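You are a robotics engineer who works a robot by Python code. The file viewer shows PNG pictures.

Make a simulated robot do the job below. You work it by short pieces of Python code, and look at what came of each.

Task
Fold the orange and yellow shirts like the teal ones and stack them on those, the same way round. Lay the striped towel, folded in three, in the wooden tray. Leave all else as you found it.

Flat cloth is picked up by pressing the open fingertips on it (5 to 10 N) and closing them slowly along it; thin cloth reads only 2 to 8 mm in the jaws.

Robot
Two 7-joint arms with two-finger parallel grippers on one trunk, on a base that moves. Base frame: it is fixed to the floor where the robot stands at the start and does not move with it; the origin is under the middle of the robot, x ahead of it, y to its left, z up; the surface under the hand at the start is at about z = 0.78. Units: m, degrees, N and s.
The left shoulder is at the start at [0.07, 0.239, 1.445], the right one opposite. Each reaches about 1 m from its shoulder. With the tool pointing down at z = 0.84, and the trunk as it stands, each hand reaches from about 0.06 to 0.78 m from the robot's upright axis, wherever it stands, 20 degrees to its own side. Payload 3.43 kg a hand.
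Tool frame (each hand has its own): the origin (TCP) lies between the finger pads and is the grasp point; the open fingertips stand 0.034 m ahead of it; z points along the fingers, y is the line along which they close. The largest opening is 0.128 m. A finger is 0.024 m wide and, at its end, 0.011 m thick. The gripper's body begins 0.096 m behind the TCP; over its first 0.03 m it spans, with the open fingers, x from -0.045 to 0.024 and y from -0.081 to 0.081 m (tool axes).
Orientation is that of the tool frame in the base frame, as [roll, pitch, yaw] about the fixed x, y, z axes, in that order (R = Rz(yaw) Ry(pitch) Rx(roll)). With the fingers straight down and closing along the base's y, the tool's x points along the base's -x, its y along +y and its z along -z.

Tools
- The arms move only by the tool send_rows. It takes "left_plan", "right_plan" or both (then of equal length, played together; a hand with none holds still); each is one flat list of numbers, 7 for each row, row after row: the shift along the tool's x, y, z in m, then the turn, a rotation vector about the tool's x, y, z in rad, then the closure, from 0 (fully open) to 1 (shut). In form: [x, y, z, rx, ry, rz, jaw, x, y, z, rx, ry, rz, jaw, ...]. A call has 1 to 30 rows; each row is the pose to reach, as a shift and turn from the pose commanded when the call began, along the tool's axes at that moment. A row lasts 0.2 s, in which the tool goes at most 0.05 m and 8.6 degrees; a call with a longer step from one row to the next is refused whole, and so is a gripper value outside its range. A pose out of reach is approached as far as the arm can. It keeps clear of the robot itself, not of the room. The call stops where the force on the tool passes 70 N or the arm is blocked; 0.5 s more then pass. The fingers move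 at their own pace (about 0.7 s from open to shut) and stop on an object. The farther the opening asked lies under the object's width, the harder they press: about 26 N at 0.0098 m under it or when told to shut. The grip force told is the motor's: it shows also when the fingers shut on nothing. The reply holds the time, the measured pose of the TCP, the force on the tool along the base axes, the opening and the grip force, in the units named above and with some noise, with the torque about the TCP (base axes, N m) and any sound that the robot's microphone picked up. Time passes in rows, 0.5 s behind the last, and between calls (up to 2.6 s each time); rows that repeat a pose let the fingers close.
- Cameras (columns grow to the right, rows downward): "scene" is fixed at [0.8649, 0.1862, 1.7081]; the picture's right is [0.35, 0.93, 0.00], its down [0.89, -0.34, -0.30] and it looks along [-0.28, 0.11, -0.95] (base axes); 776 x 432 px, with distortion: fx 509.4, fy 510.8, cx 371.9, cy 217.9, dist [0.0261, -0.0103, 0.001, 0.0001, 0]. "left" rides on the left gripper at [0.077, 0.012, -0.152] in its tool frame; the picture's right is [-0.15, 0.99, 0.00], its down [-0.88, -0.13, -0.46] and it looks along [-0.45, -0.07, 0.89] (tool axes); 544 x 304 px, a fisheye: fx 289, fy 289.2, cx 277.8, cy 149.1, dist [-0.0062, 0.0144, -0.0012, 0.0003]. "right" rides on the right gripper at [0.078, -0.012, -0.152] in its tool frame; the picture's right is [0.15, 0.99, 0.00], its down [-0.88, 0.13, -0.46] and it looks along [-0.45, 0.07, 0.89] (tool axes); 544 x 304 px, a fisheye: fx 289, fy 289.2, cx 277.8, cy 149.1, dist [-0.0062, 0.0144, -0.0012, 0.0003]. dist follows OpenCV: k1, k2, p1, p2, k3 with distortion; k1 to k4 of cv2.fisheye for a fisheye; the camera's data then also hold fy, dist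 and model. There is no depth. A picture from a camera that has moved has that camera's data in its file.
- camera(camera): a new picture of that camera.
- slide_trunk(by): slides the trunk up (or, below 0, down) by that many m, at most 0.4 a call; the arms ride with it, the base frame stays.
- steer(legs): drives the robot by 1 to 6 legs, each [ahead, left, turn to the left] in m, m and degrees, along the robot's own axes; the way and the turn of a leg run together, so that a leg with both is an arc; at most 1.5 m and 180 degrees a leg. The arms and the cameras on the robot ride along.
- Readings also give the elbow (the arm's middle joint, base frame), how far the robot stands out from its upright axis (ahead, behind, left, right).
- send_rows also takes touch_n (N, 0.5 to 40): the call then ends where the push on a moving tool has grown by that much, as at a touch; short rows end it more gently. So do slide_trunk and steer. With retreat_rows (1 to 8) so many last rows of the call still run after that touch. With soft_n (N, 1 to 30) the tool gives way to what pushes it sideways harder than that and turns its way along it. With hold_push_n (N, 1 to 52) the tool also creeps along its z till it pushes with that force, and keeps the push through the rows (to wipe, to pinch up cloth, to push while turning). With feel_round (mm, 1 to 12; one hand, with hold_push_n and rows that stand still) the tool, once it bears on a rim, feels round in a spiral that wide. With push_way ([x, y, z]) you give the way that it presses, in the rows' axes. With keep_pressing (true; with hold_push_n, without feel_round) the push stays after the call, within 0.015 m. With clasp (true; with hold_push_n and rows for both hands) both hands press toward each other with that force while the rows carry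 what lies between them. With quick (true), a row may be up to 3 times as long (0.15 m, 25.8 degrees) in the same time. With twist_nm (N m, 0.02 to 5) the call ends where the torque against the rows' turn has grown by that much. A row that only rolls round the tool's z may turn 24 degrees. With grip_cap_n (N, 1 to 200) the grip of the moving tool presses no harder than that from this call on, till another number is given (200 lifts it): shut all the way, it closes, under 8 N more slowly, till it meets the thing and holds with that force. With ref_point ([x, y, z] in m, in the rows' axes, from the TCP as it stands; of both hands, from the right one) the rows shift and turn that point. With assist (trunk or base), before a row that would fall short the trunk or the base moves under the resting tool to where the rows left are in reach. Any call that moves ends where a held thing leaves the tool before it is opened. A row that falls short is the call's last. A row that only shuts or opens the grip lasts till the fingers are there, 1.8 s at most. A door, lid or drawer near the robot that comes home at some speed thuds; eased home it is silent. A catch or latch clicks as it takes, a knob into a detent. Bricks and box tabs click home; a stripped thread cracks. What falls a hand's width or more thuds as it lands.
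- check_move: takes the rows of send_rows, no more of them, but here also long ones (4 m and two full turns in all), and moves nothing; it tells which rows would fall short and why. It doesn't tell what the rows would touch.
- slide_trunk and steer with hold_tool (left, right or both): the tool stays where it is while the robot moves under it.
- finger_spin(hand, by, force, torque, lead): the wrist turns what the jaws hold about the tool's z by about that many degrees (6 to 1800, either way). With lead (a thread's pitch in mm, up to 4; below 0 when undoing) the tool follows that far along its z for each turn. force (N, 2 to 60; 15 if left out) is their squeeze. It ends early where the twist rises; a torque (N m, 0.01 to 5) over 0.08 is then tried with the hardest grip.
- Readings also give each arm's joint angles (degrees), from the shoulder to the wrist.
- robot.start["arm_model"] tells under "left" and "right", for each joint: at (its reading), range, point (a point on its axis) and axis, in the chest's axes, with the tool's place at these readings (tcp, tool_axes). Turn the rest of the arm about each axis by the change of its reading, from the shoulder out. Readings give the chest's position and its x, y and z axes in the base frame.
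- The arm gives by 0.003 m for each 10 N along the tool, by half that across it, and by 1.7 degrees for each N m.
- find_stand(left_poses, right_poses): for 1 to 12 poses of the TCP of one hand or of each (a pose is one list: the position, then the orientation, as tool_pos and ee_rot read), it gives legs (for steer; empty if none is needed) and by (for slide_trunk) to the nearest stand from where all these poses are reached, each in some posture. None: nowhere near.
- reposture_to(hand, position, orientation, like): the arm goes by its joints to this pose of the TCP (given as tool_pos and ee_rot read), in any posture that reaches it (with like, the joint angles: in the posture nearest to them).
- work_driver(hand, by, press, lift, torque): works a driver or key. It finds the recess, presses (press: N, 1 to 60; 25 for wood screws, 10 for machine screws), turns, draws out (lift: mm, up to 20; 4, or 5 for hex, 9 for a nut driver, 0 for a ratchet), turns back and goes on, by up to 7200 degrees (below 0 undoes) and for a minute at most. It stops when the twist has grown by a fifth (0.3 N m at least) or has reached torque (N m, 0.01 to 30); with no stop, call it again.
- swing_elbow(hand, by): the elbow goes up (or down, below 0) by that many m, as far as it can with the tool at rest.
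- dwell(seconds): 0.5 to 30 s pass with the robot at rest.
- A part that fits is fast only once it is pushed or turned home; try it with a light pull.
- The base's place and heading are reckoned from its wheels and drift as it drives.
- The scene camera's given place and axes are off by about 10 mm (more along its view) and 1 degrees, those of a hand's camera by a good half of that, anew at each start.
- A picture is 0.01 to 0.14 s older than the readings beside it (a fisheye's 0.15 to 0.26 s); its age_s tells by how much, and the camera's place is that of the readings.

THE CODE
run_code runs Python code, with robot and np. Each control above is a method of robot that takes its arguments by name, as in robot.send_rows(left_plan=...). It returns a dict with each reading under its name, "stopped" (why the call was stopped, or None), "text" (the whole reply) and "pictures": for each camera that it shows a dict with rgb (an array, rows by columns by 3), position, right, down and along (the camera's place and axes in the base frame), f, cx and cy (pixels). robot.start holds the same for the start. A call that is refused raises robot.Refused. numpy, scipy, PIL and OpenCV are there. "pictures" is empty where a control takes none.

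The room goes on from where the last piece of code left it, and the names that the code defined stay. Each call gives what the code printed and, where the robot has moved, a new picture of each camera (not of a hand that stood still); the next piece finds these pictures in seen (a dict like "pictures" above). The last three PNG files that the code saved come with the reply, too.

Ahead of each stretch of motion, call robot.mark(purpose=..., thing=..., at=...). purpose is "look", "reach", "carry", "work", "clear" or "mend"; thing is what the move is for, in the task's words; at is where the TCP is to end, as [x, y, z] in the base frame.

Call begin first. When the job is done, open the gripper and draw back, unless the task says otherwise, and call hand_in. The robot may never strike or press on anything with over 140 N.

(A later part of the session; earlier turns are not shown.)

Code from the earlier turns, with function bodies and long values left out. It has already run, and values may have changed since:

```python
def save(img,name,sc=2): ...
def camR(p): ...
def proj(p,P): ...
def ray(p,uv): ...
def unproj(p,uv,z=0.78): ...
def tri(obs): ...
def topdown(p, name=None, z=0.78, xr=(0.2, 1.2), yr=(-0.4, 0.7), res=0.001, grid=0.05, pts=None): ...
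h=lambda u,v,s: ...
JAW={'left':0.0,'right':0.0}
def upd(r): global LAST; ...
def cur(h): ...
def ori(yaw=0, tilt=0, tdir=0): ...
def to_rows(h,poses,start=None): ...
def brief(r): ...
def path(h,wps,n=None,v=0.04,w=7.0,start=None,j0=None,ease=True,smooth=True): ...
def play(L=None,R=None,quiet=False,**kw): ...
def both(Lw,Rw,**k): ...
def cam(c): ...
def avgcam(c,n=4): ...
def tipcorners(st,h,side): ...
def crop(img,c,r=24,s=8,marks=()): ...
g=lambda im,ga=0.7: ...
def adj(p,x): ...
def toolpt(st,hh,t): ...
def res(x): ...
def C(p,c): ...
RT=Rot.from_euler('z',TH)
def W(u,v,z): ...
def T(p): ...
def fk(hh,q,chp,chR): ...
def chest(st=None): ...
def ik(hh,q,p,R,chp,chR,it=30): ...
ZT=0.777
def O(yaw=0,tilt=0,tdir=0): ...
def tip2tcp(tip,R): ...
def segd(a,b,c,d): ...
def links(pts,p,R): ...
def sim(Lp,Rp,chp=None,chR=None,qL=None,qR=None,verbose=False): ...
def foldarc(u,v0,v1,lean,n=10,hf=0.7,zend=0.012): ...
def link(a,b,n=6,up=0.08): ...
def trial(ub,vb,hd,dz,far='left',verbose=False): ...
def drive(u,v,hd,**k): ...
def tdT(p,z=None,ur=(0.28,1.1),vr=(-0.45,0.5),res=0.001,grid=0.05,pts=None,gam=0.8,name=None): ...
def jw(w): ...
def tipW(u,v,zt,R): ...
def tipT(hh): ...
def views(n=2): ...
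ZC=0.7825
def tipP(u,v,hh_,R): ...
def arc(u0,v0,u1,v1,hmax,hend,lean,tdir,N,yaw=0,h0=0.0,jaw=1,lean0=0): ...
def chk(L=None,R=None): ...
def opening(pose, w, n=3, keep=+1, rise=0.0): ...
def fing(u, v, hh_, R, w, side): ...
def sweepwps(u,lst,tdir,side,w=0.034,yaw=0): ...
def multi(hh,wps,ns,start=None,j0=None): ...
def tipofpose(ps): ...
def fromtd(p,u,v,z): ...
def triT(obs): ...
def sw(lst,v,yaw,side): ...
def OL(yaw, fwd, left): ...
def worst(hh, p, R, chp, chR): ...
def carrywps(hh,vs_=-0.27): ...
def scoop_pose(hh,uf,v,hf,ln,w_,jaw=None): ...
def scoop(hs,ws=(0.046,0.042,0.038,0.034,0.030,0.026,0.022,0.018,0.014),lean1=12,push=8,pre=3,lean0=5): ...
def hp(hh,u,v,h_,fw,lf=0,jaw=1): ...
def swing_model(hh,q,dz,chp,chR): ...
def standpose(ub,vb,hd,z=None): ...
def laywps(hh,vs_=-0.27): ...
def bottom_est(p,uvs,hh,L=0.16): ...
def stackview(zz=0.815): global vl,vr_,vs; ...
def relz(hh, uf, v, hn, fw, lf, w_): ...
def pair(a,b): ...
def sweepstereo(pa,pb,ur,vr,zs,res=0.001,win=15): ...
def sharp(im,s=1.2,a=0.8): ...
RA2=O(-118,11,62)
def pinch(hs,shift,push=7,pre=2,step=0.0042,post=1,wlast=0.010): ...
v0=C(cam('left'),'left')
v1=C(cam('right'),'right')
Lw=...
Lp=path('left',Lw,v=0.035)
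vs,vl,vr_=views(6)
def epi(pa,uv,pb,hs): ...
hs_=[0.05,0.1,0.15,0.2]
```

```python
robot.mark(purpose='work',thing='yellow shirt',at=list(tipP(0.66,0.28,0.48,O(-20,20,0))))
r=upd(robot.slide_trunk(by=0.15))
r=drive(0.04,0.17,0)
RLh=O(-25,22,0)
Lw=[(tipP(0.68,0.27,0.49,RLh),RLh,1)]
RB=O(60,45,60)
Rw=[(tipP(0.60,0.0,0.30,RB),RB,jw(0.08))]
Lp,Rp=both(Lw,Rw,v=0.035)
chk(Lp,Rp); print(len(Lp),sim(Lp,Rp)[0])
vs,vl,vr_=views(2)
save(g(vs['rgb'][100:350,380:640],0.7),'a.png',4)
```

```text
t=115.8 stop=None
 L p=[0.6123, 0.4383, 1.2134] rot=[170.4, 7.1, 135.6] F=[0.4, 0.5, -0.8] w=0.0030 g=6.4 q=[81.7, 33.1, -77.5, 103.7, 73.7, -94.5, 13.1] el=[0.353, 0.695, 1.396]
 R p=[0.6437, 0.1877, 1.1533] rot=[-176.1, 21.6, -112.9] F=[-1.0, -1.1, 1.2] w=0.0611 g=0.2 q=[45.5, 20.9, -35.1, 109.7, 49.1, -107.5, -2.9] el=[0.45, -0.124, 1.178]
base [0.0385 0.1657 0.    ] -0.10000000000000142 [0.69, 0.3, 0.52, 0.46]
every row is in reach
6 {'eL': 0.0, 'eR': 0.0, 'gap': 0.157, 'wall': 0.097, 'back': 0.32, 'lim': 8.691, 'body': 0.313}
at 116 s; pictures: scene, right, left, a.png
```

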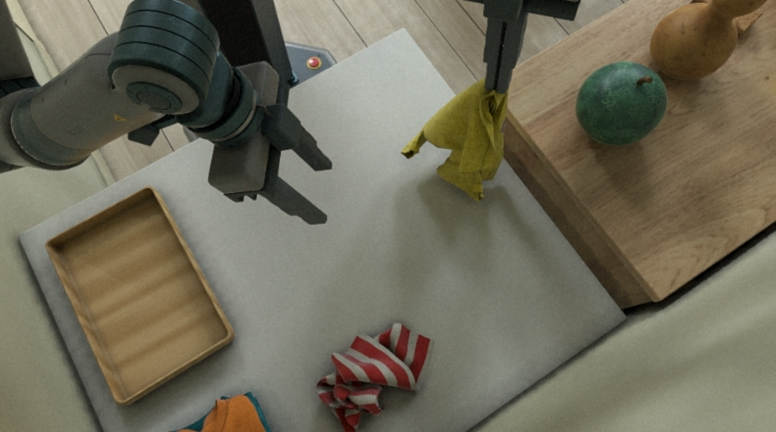

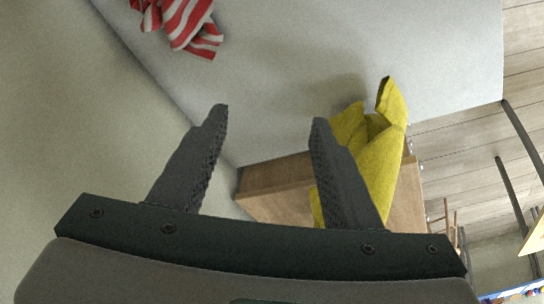

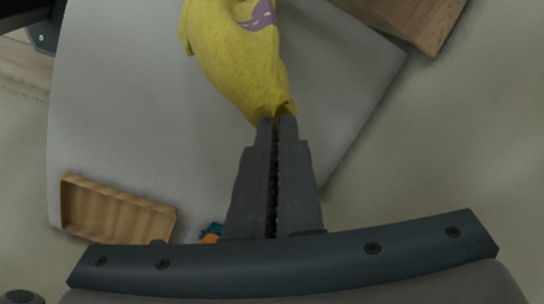

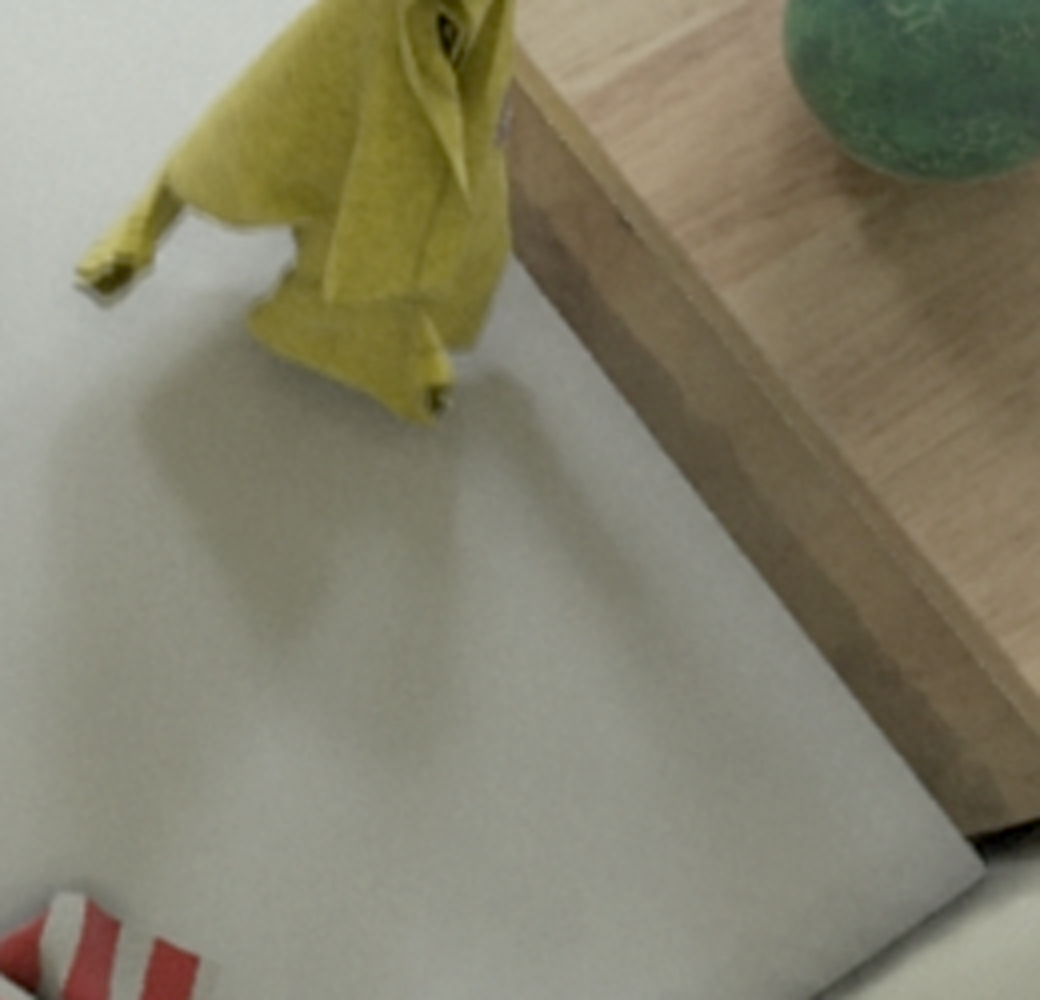

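```python
vs,vl,vr_=views(8)
save(g(sharp(vs['rgb'][65:215,390:525]),0.6),'a.png',7)
save(g(sharp(vr_['rgb'][60:240,300:430]),0.7),'b.png',6)
save(g(sharp(vl['rgb'][0:140,160:320]),0.6),'c.png',6)
print(triT([(vs,(403,153)),(vr_,(387,76))]),triT([(vs,(484,199)),(vr_,(362,101))]))
```

```text
(array([0.5805, 0.2764, 0.0302]), [array([-0.1,  1.1]), array([1. , 0.5])]) (array([ 0.687 ,  0.4443, -0.1576]), [array([  0.8, -10.7]), array([-8. , -3.5])])
at 119 s; pictures: a.png, b.png, c.png
```

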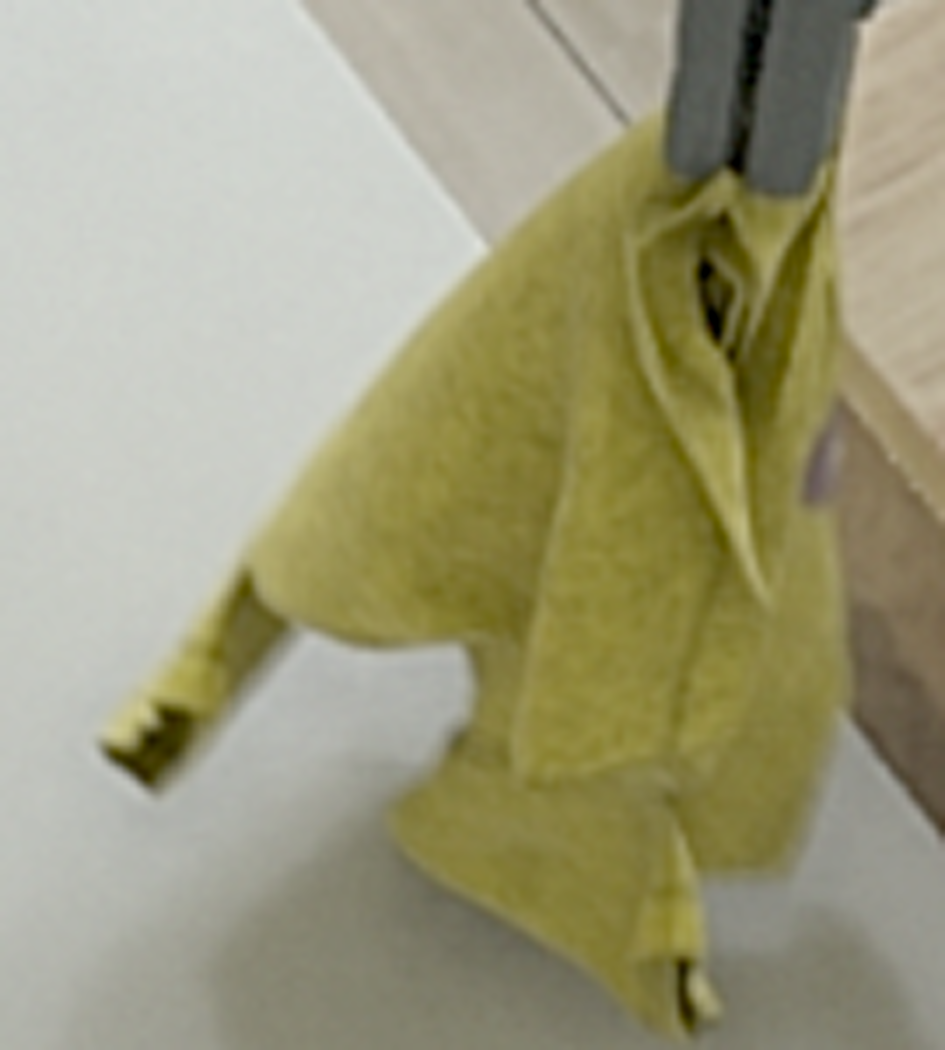

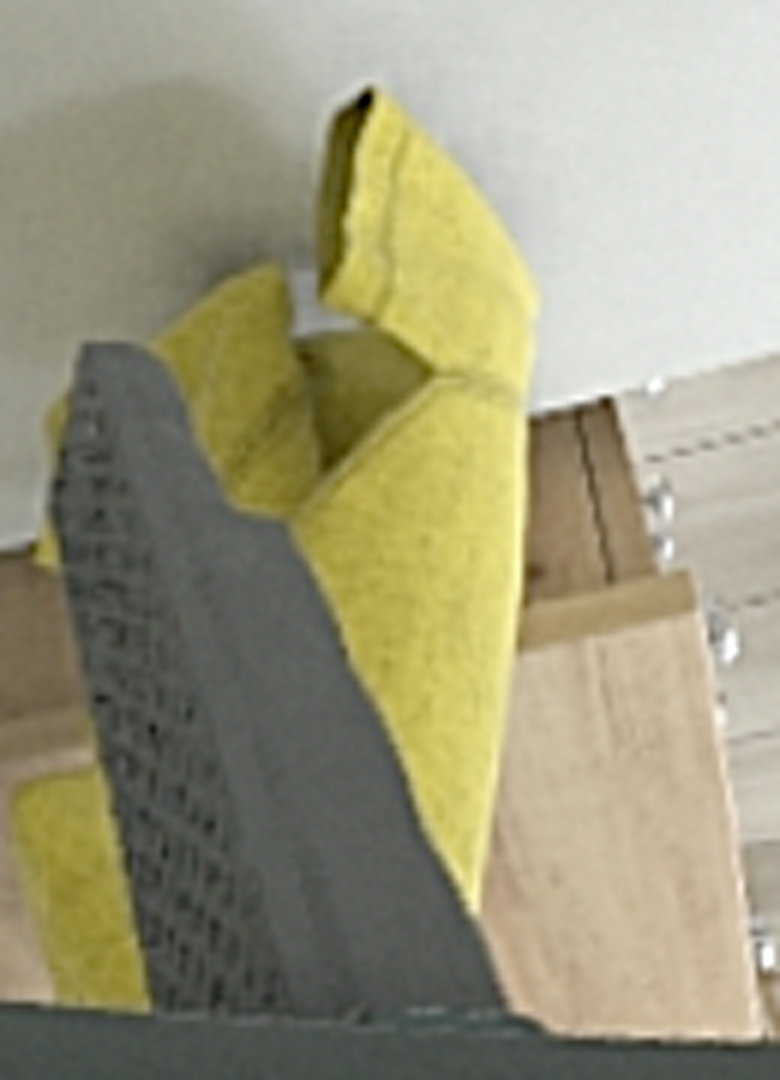

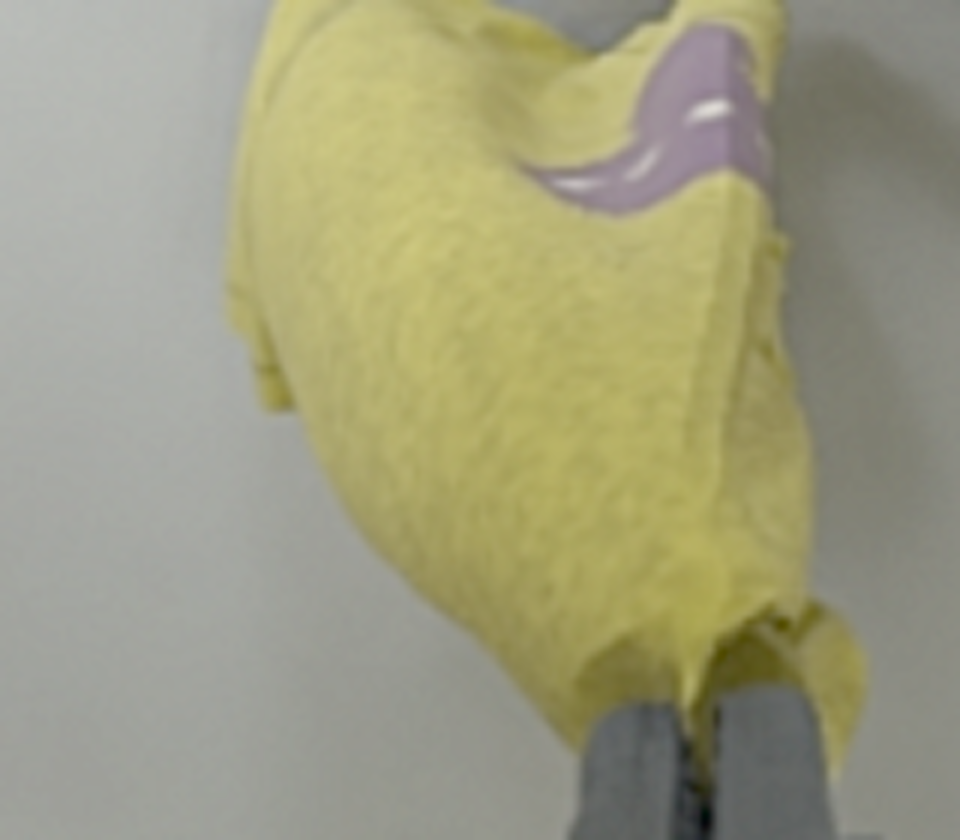

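```python
RLh=O(5,25,0)
Lw=[(tipP(0.80,0.22,0.475,RLh),RLh,1)]
RB=O(45,35,45)
Rw=[(tipP(0.58,-0.06,0.27,RB),RB,jw(0.08))]
Lp,Rp=both(Lw,Rw,v=0.03,w=6)
chk(Lp,Rp); o,q=sim(Lp,Rp); print(len(Lp),o,T(fk('right',q['right'],*chest())[2][3]))
assert o['wall']>0.04
robot.mark(purpose='work',thing='yellow shirt',at=list(Lw[-1][0]))
r=play(Lp,Rp)
vs,vl,vr_=views(3)
save(g(sharp(vs['rgb'][130:330,370:600]),0.6),'a.png',5)
save(g(np.vstack([vl['rgb'],vr_['rgb']]),0.65),'b.png',2)
```

```text
every row is in reach
12 {'eL': 0.0, 'eR': 0.0, 'gap': 0.15, 'wall': 0.066, 'back': 0.241, 'lim': 7.943, 'body': 0.324} [ 0.21719376 -0.30363466  1.09420519]
t=123.3 stop=stopped in row 12 (right hand): the arm was blocked; the commanded pose is now the measured one
 L p=[0.7148, 0.3743, 1.284] rot=[-179.4, 24.2, -169.2] F=[1.2, 1.0, 0.4] w=0.0030 g=6.3 q=[83.3, 19.5, -70.5, 89.7, 60.9, -96.2, 62.9] el=[0.41, 0.611, 1.407]
 R p=[0.575, 0.0532, 1.089] rot=[-179.4, 34.0, -122.4] F=[-0.6, 0.5, 2.0] w=0.0789 g=0.0 q=[20.0, 43.9, -24.4, 127.0, 53.9, -82.0, 0.4] el=[0.31, -0.306, 1.155]
at 124 s; pictures: scene, right, left, a.png, b.png
```

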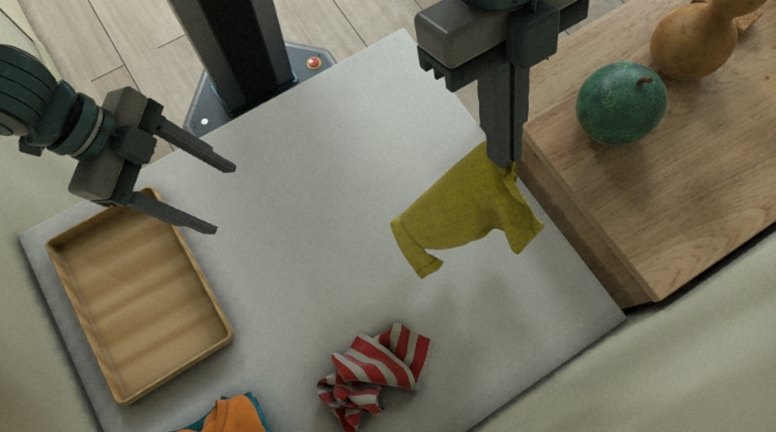

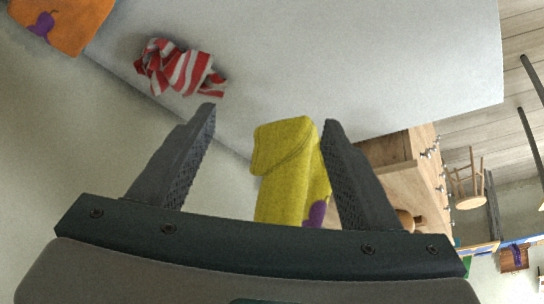

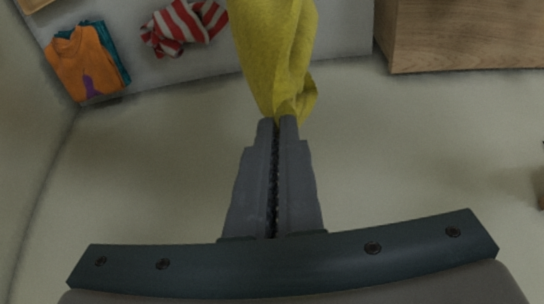

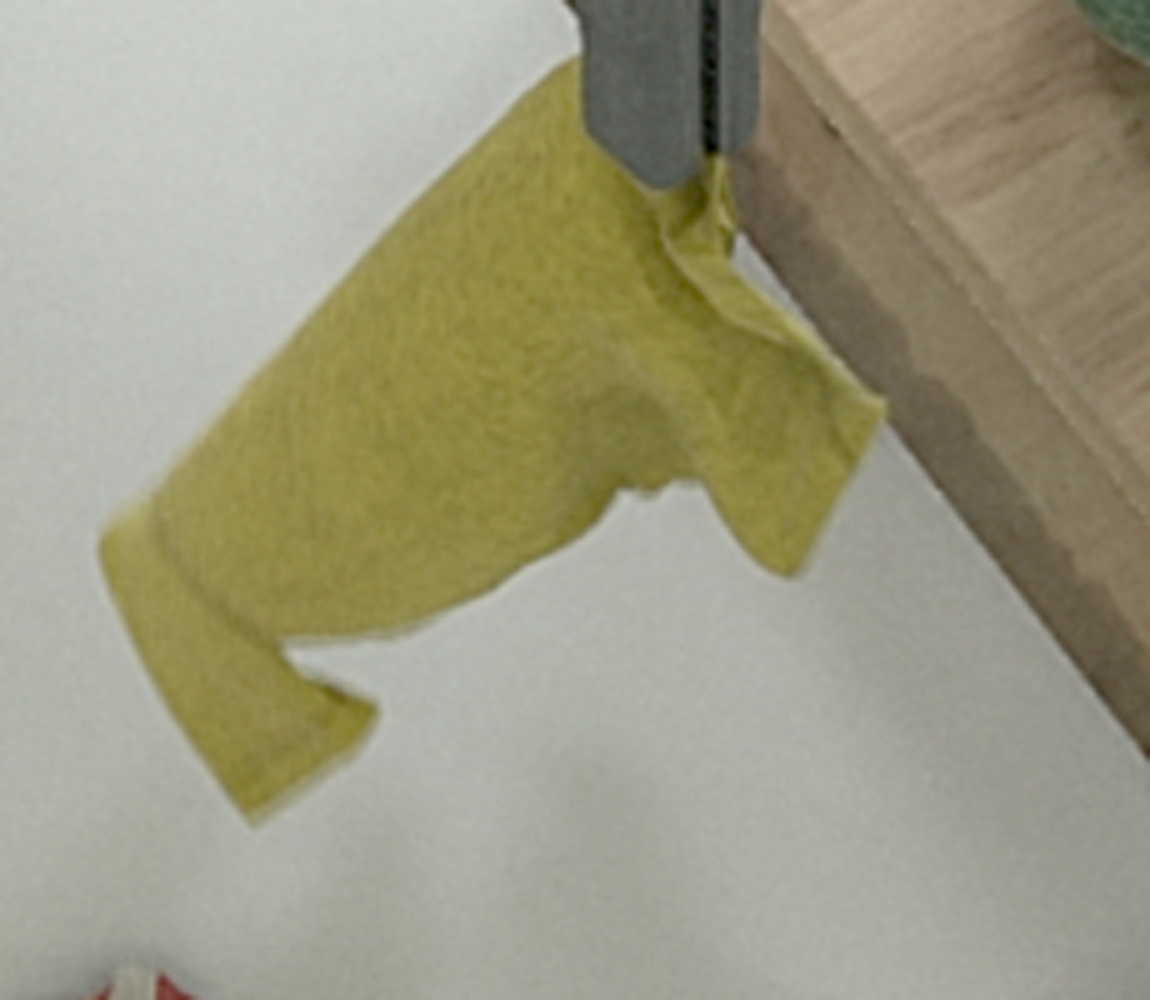

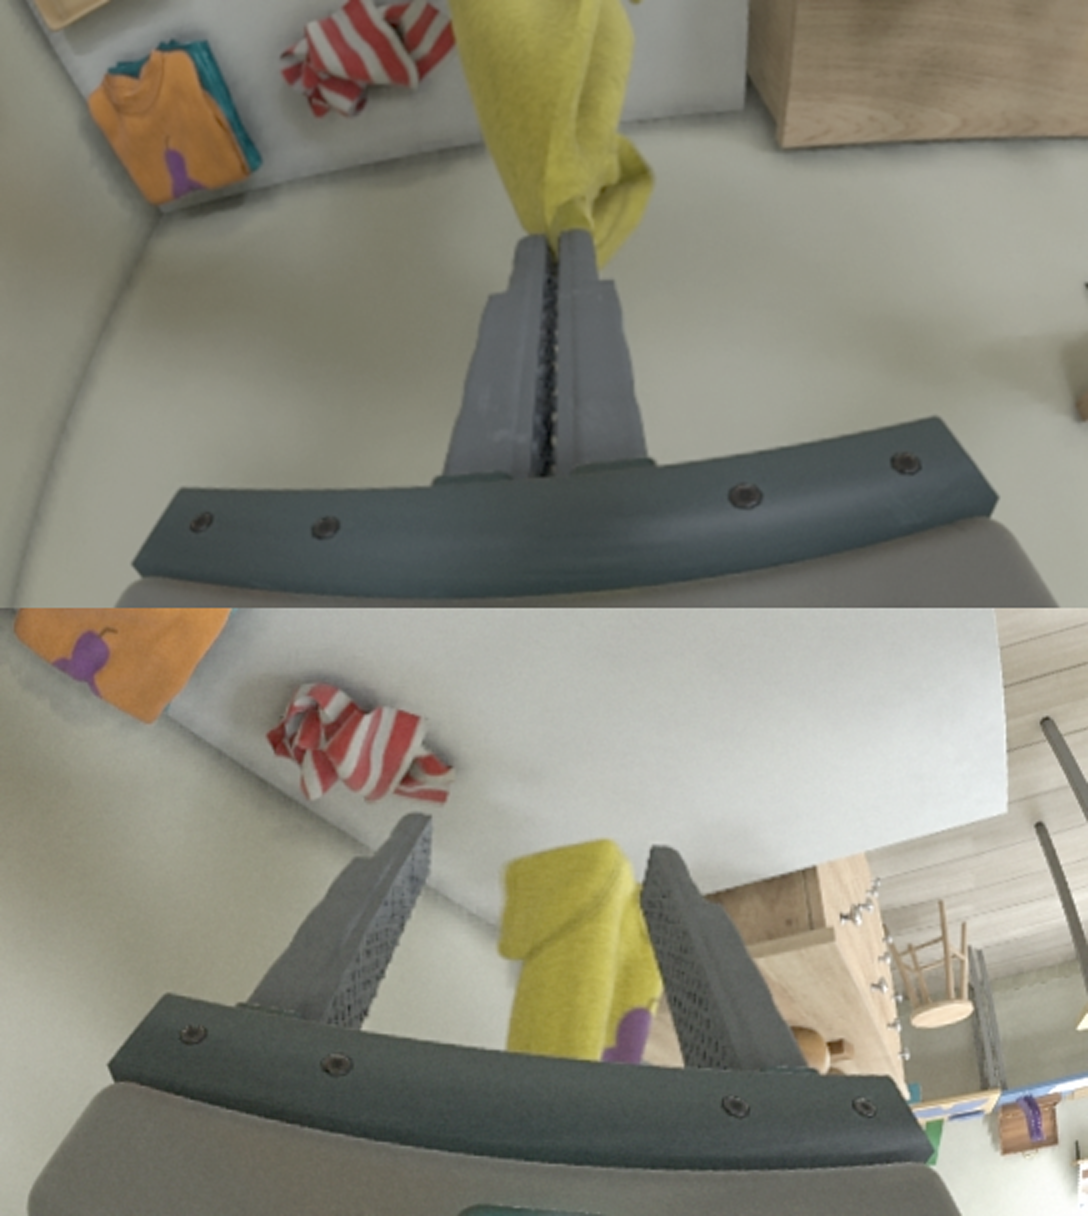

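```python
print(r['text'].split('\n')[0:3]); print([l for l in r['text'].split('\n') if 'sound' in l or 'hear' in l or 'stands' in l])
def wallcheck(Rp,chp=None,chR=None):
    if chp is None: chp,chR=chest()
    return np.array([worst('right',p_,R_,chp,chR)[0] for p_,R_,_ in Rp]).round(3)
RB=O(35,12,45)
Rw=[(tipP(0.60,0.0,0.24,RB),RB,jw(0.05))]
Rp=path('right',Rw,v=0.03,w=6)
print(wallcheck(Rp)); chk(None,Rp); o,q=sim(None,Rp,verbose=True); print(o)
```

```text
['clock: 123.3', 'left_tool_pos: [0.7148, 0.3743, 1.284]', 'left_ee_rot: [-179.4, 24.2, -169.2]']
['stands out: [0.76, 0.3, 0.43, 0.61]']
[-0.434 -0.417 -0.398 -0.378 -0.357 -0.346]
every row is in reach
0 gap 0.311 [ 83.  20. -70.  90.  61. -96.  63.] [0.52 0.52 1.41] [ 22.  42. -27. 125.  53. -85.   2.] [ 0.26 -0.35  1.15]
1 gap 0.294 [ 83.  20. -70.  90.  61. -96.  63.] [0.52 0.52 1.41] [ 26.  39. -30. 124.  51. -91.   6.] [ 0.28 -0.33  1.15]
2 gap 0.273 [ 83.  20. -70.  90.  61. -96.  63.] [0.52 0.52 1.41] [ 29.  36. -32. 121.  50. -96.   9.] [ 0.3  -0.32  1.14]
3 gap 0.248 [ 83.  20. -70.  90.  61. -96.  63.] [0.52 0.52 1.41] [  32.   33.  -35.  119.   49. -101.   12.] [ 0.32 -0.3   1.14]
4 gap 0.221 [ 83.  20. -70.  90.  61. -96.  63.] [0.52 0.52 1.41] [  35.   31.  -38.  115.   49. -104.   16.] [ 0.34 -0.28  1.15]
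5 gap 0.208 [ 83.  20. -70.  90.  61. -96.  63.] [0.52 0.52 1.41] [  36.   30.  -40.  114.   49. -106.   17.] [ 0.35 -0.27  1.15]
{'eL': 0.0, 'eR': 0.0, 'gap': 0.208, 'wall': 0.018, 'back': 0.257, 'lim': 9.406, 'body': 0.351}
at 126 s; pictures: scene
```

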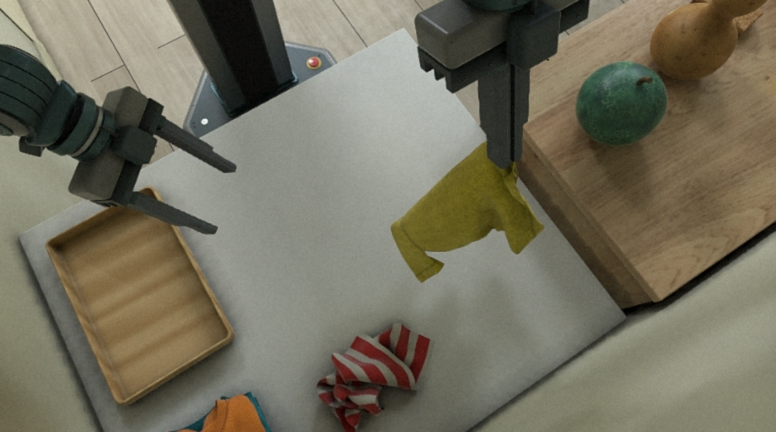

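```python
robot.mark(purpose='mend',thing='right elbow off the wall',at=list(Rw[-1][0]))
r=play(None,Rp); print('right elbow',T(r['right_elbow']).round(3))
vs,vl,vr_=views(3)
save(g(sharp(vs['rgb'][130:330,370:600]),0.6),'a.png',5)
save(g(np.vstack([vl['rgb'],vr_['rgb']]),0.65),'b.png',2)
```

```text
t=127.9 stop=None
 L p=[0.7154, 0.3746, 1.2837] rot=[-179.5, 24.2, -169.2] F=[0.2, 1.3, -0.8] w=0.0030 g=6.4 q=[83.4, 19.5, -70.4, 89.7, 61.0, -96.3, 62.9] el=[0.41, 0.611, 1.406]
 R p=[0.5839, 0.1118, 1.0562] rot=[178.1, 11.8, -133.8] F=[-0.3, -0.9, 0.8] w=0.0502 g=0.0 q=[37.9, 32.0, -43.1, 115.0, 50.8, -103.6, 19.9] el=[0.406, -0.207, 1.162]
right elbow [ 0.358 -0.283  1.162]
at 128 s; pictures: scene, right, a.png, b.png
```

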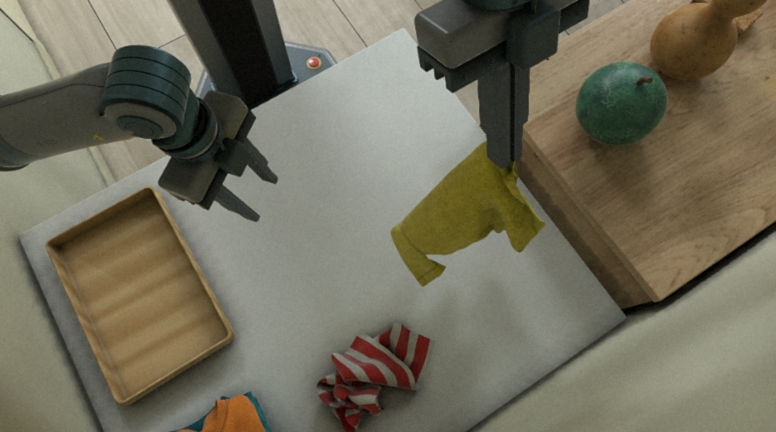

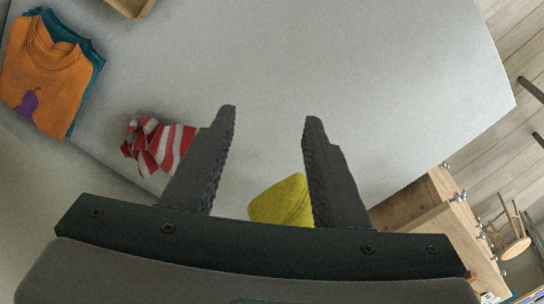

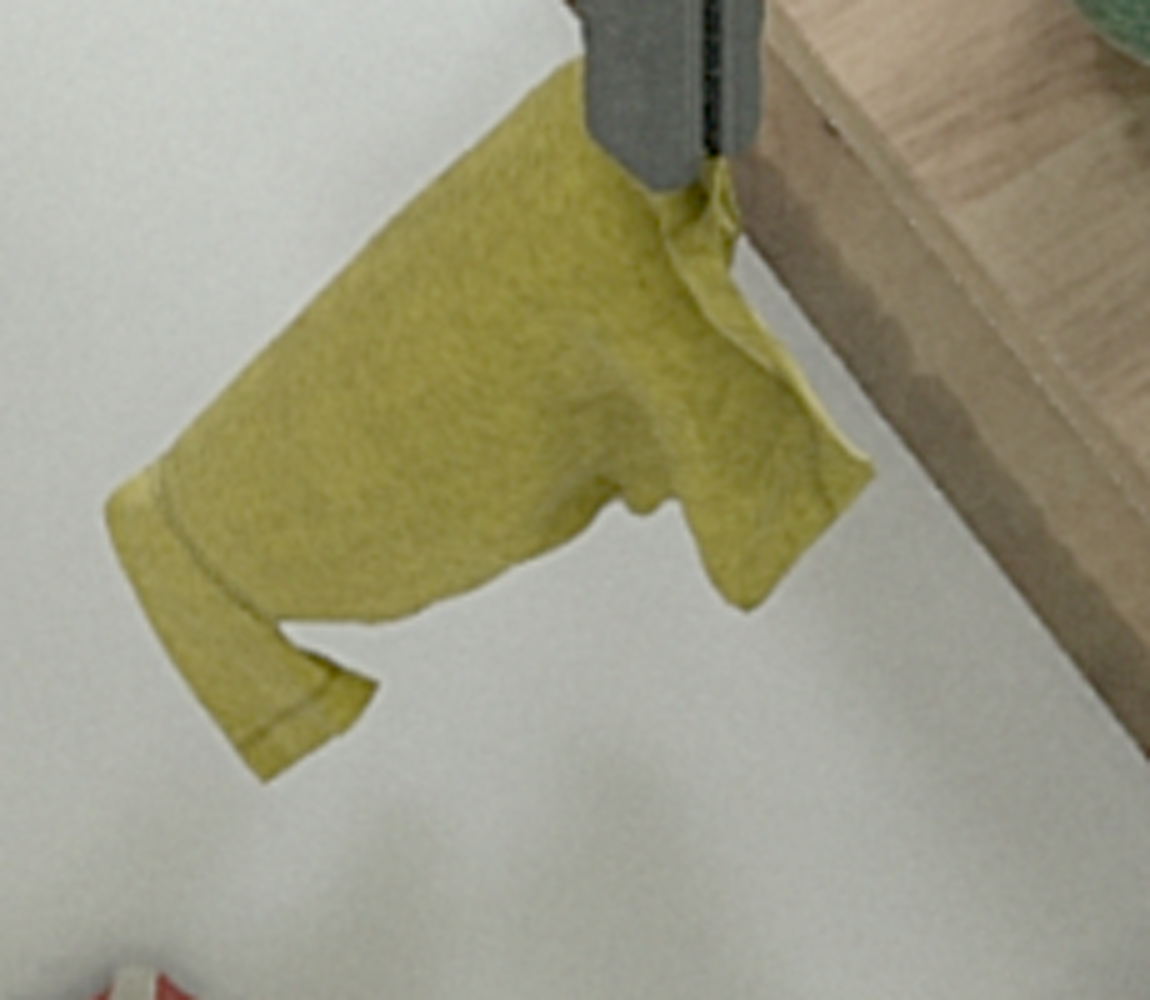

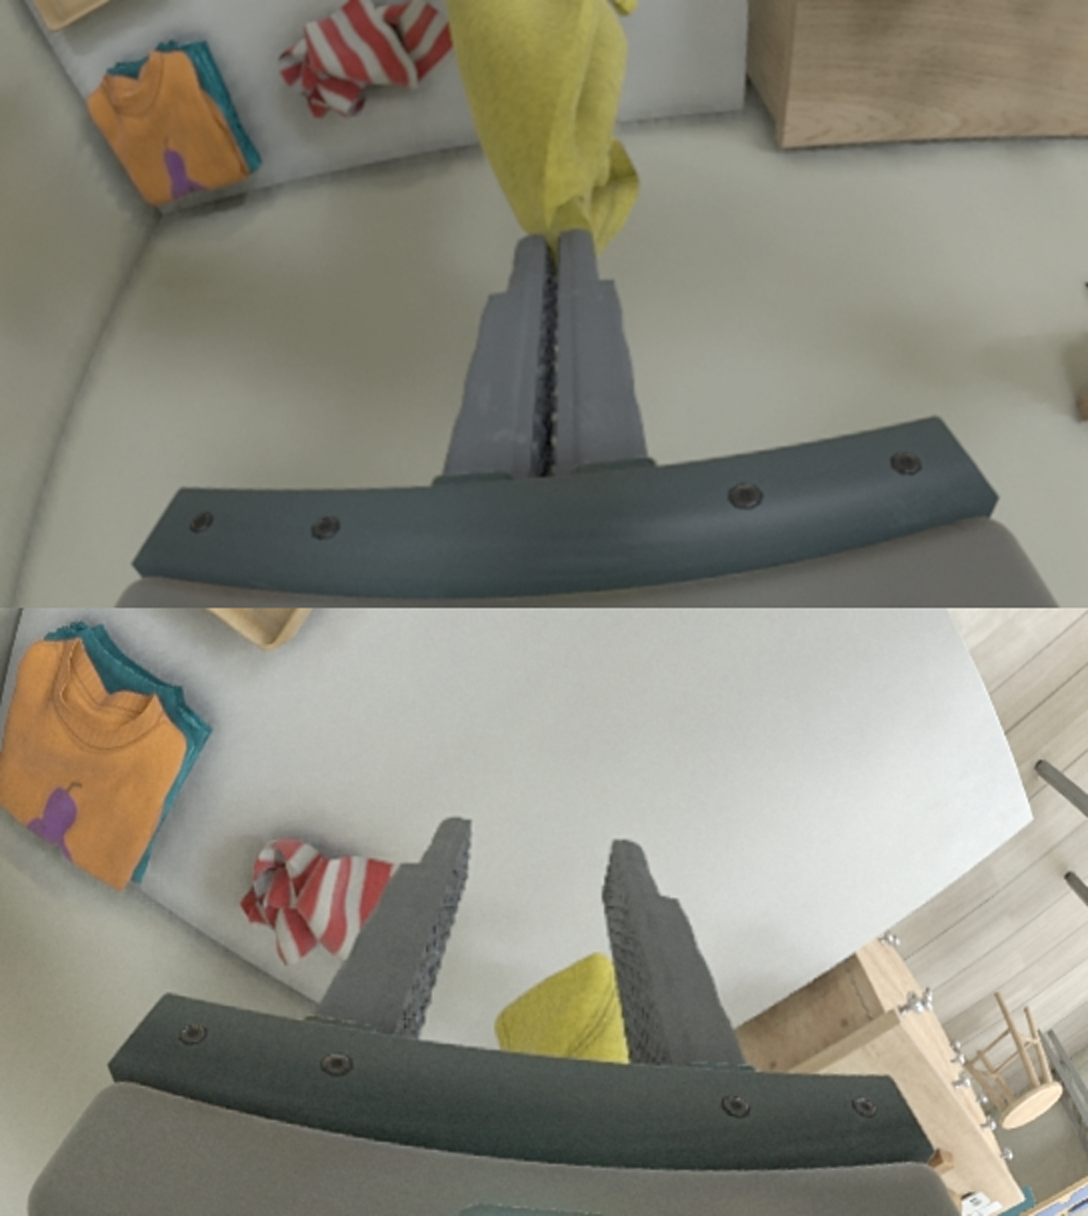

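```python
f=lambda u,v,h_,ln,yw=0:(tipP(u,v,h_,O(yw,ln,0)),O(yw,ln,0),1)
Lp=multi('left',[f(0.775,0.215,0.37,25),f(0.62,0.195,0.22,25),f(0.45,0.18,0.09,28),f(0.37,0.175,0.035,32)],[4,6,6,4])
chk(Lp); print(sim(Lp,None)[0])
robot.mark(purpose='work',thing='yellow shirt',at=list(Lp[-1][0]))
r=play(Lp[:10])
vs,vl,vr_=views(2)
save(g(sharp(vs['rgb'][80:330,300:600]),0.6),'a.png',4)
save(g(np.vstack([vl['rgb'],vr_['rgb']]),0.65),'b.png',2)
```

```text
every row is in reach
{'eL': 0.0, 'eR': 0.0, 'gap': 0.053, 'wall': 0.085, 'back': 0.253, 'lim': 11.4, 'body': 0.012}
t=130.4 stop=None
 L p=[0.5542, 0.3099, 1.0342] rot=[-179.8, 24.9, -168.7] F=[0.7, 1.8, 0.1] w=0.0030 g=5.8 q=[59.1, 21.6, -84.4, 112.7, 36.0, -93.7, 86.5] el=[0.35, 0.613, 1.237]
 R p=[0.5839, 0.1117, 1.0561] rot=[178.0, 11.9, -133.7] F=[-0.1, -0.8, 1.5] w=0.0502 g=0.0 q=[37.9, 32.0, -43.1, 114.7, 50.7, -103.4, 19.7] el=[0.405, -0.207, 1.163]
at 130 s; pictures: scene, left, a.png, b.png
```

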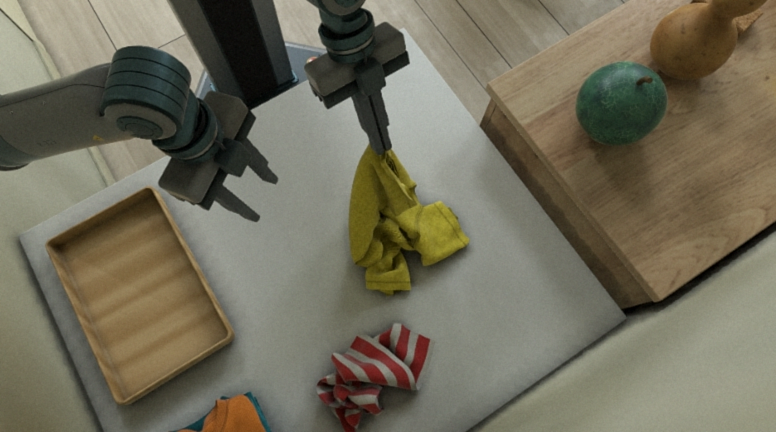

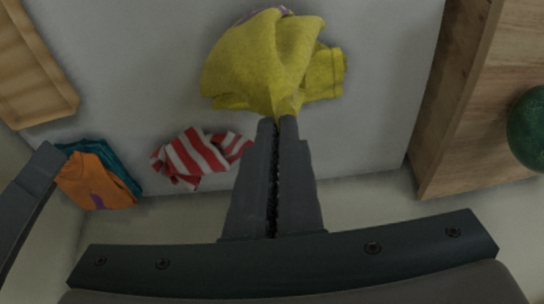

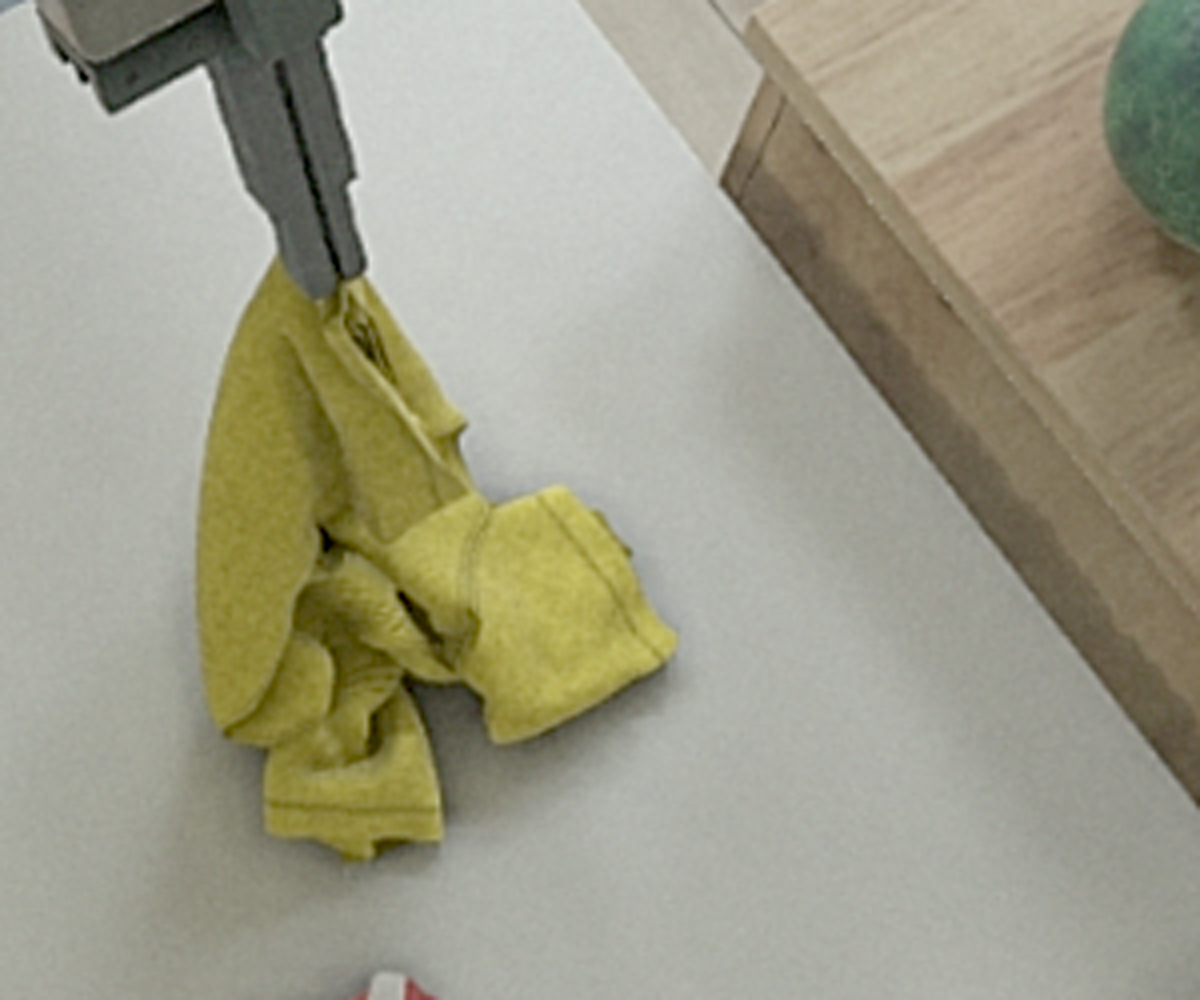

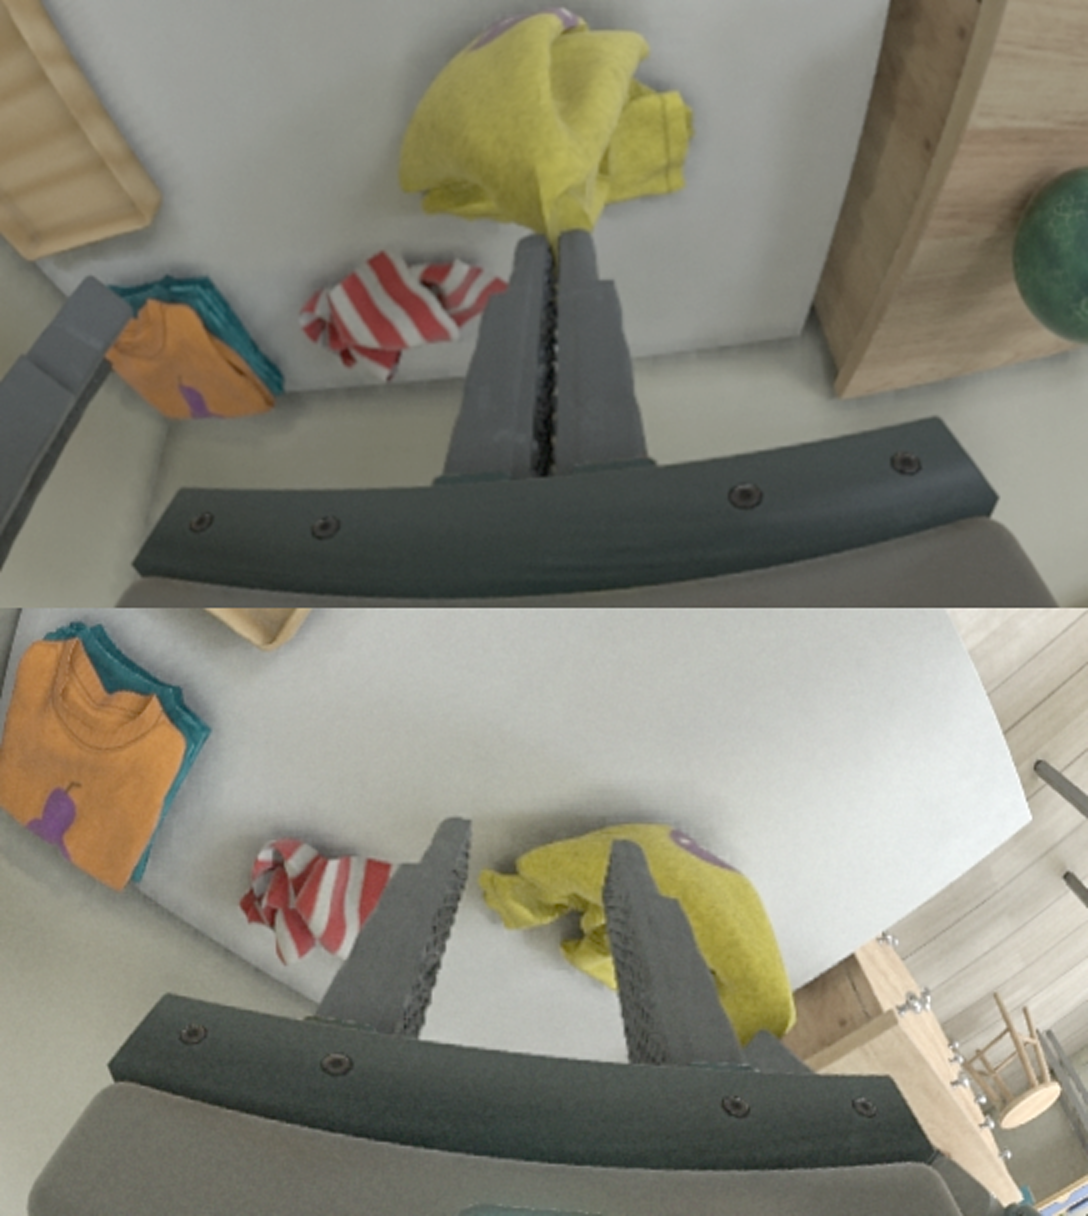

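```python
r=play(Lp[10:])
vs,vl,vr_=views(4)
v2=dict(vs); v2['rgb']=sharp(vs['rgb'])
tdT(v2,name='a.png',ur=(0.3,0.85),vr=(-0.05,0.42),res=0.0005,z=0.795,gam=0.7)
save(g(np.vstack([vl['rgb'],vr_['rgb']]),0.65),'b.png',2)
```

```text
t=134.0 stop=None
 L p=[0.3108, 0.2401, 0.8471] rot=[179.9, 31.7, -168.7] F=[1.4, 1.7, 0.5] w=0.0030 g=6.1 q=[33.1, 16.2, -109.6, 115.2, -4.2, -99.6, 108.3] el=[0.226, 0.549, 1.086]
 R p=[0.584, 0.1116, 1.0563] rot=[178.0, 11.9, -133.7] F=[0.7, -0.3, 1.3] w=0.0502 g=0.1 q=[38.0, 31.9, -43.1, 114.5, 50.8, -103.4, 19.6] el=[0.406, -0.206, 1.163]
at 134 s; pictures: scene, left, a.png, b.png
```

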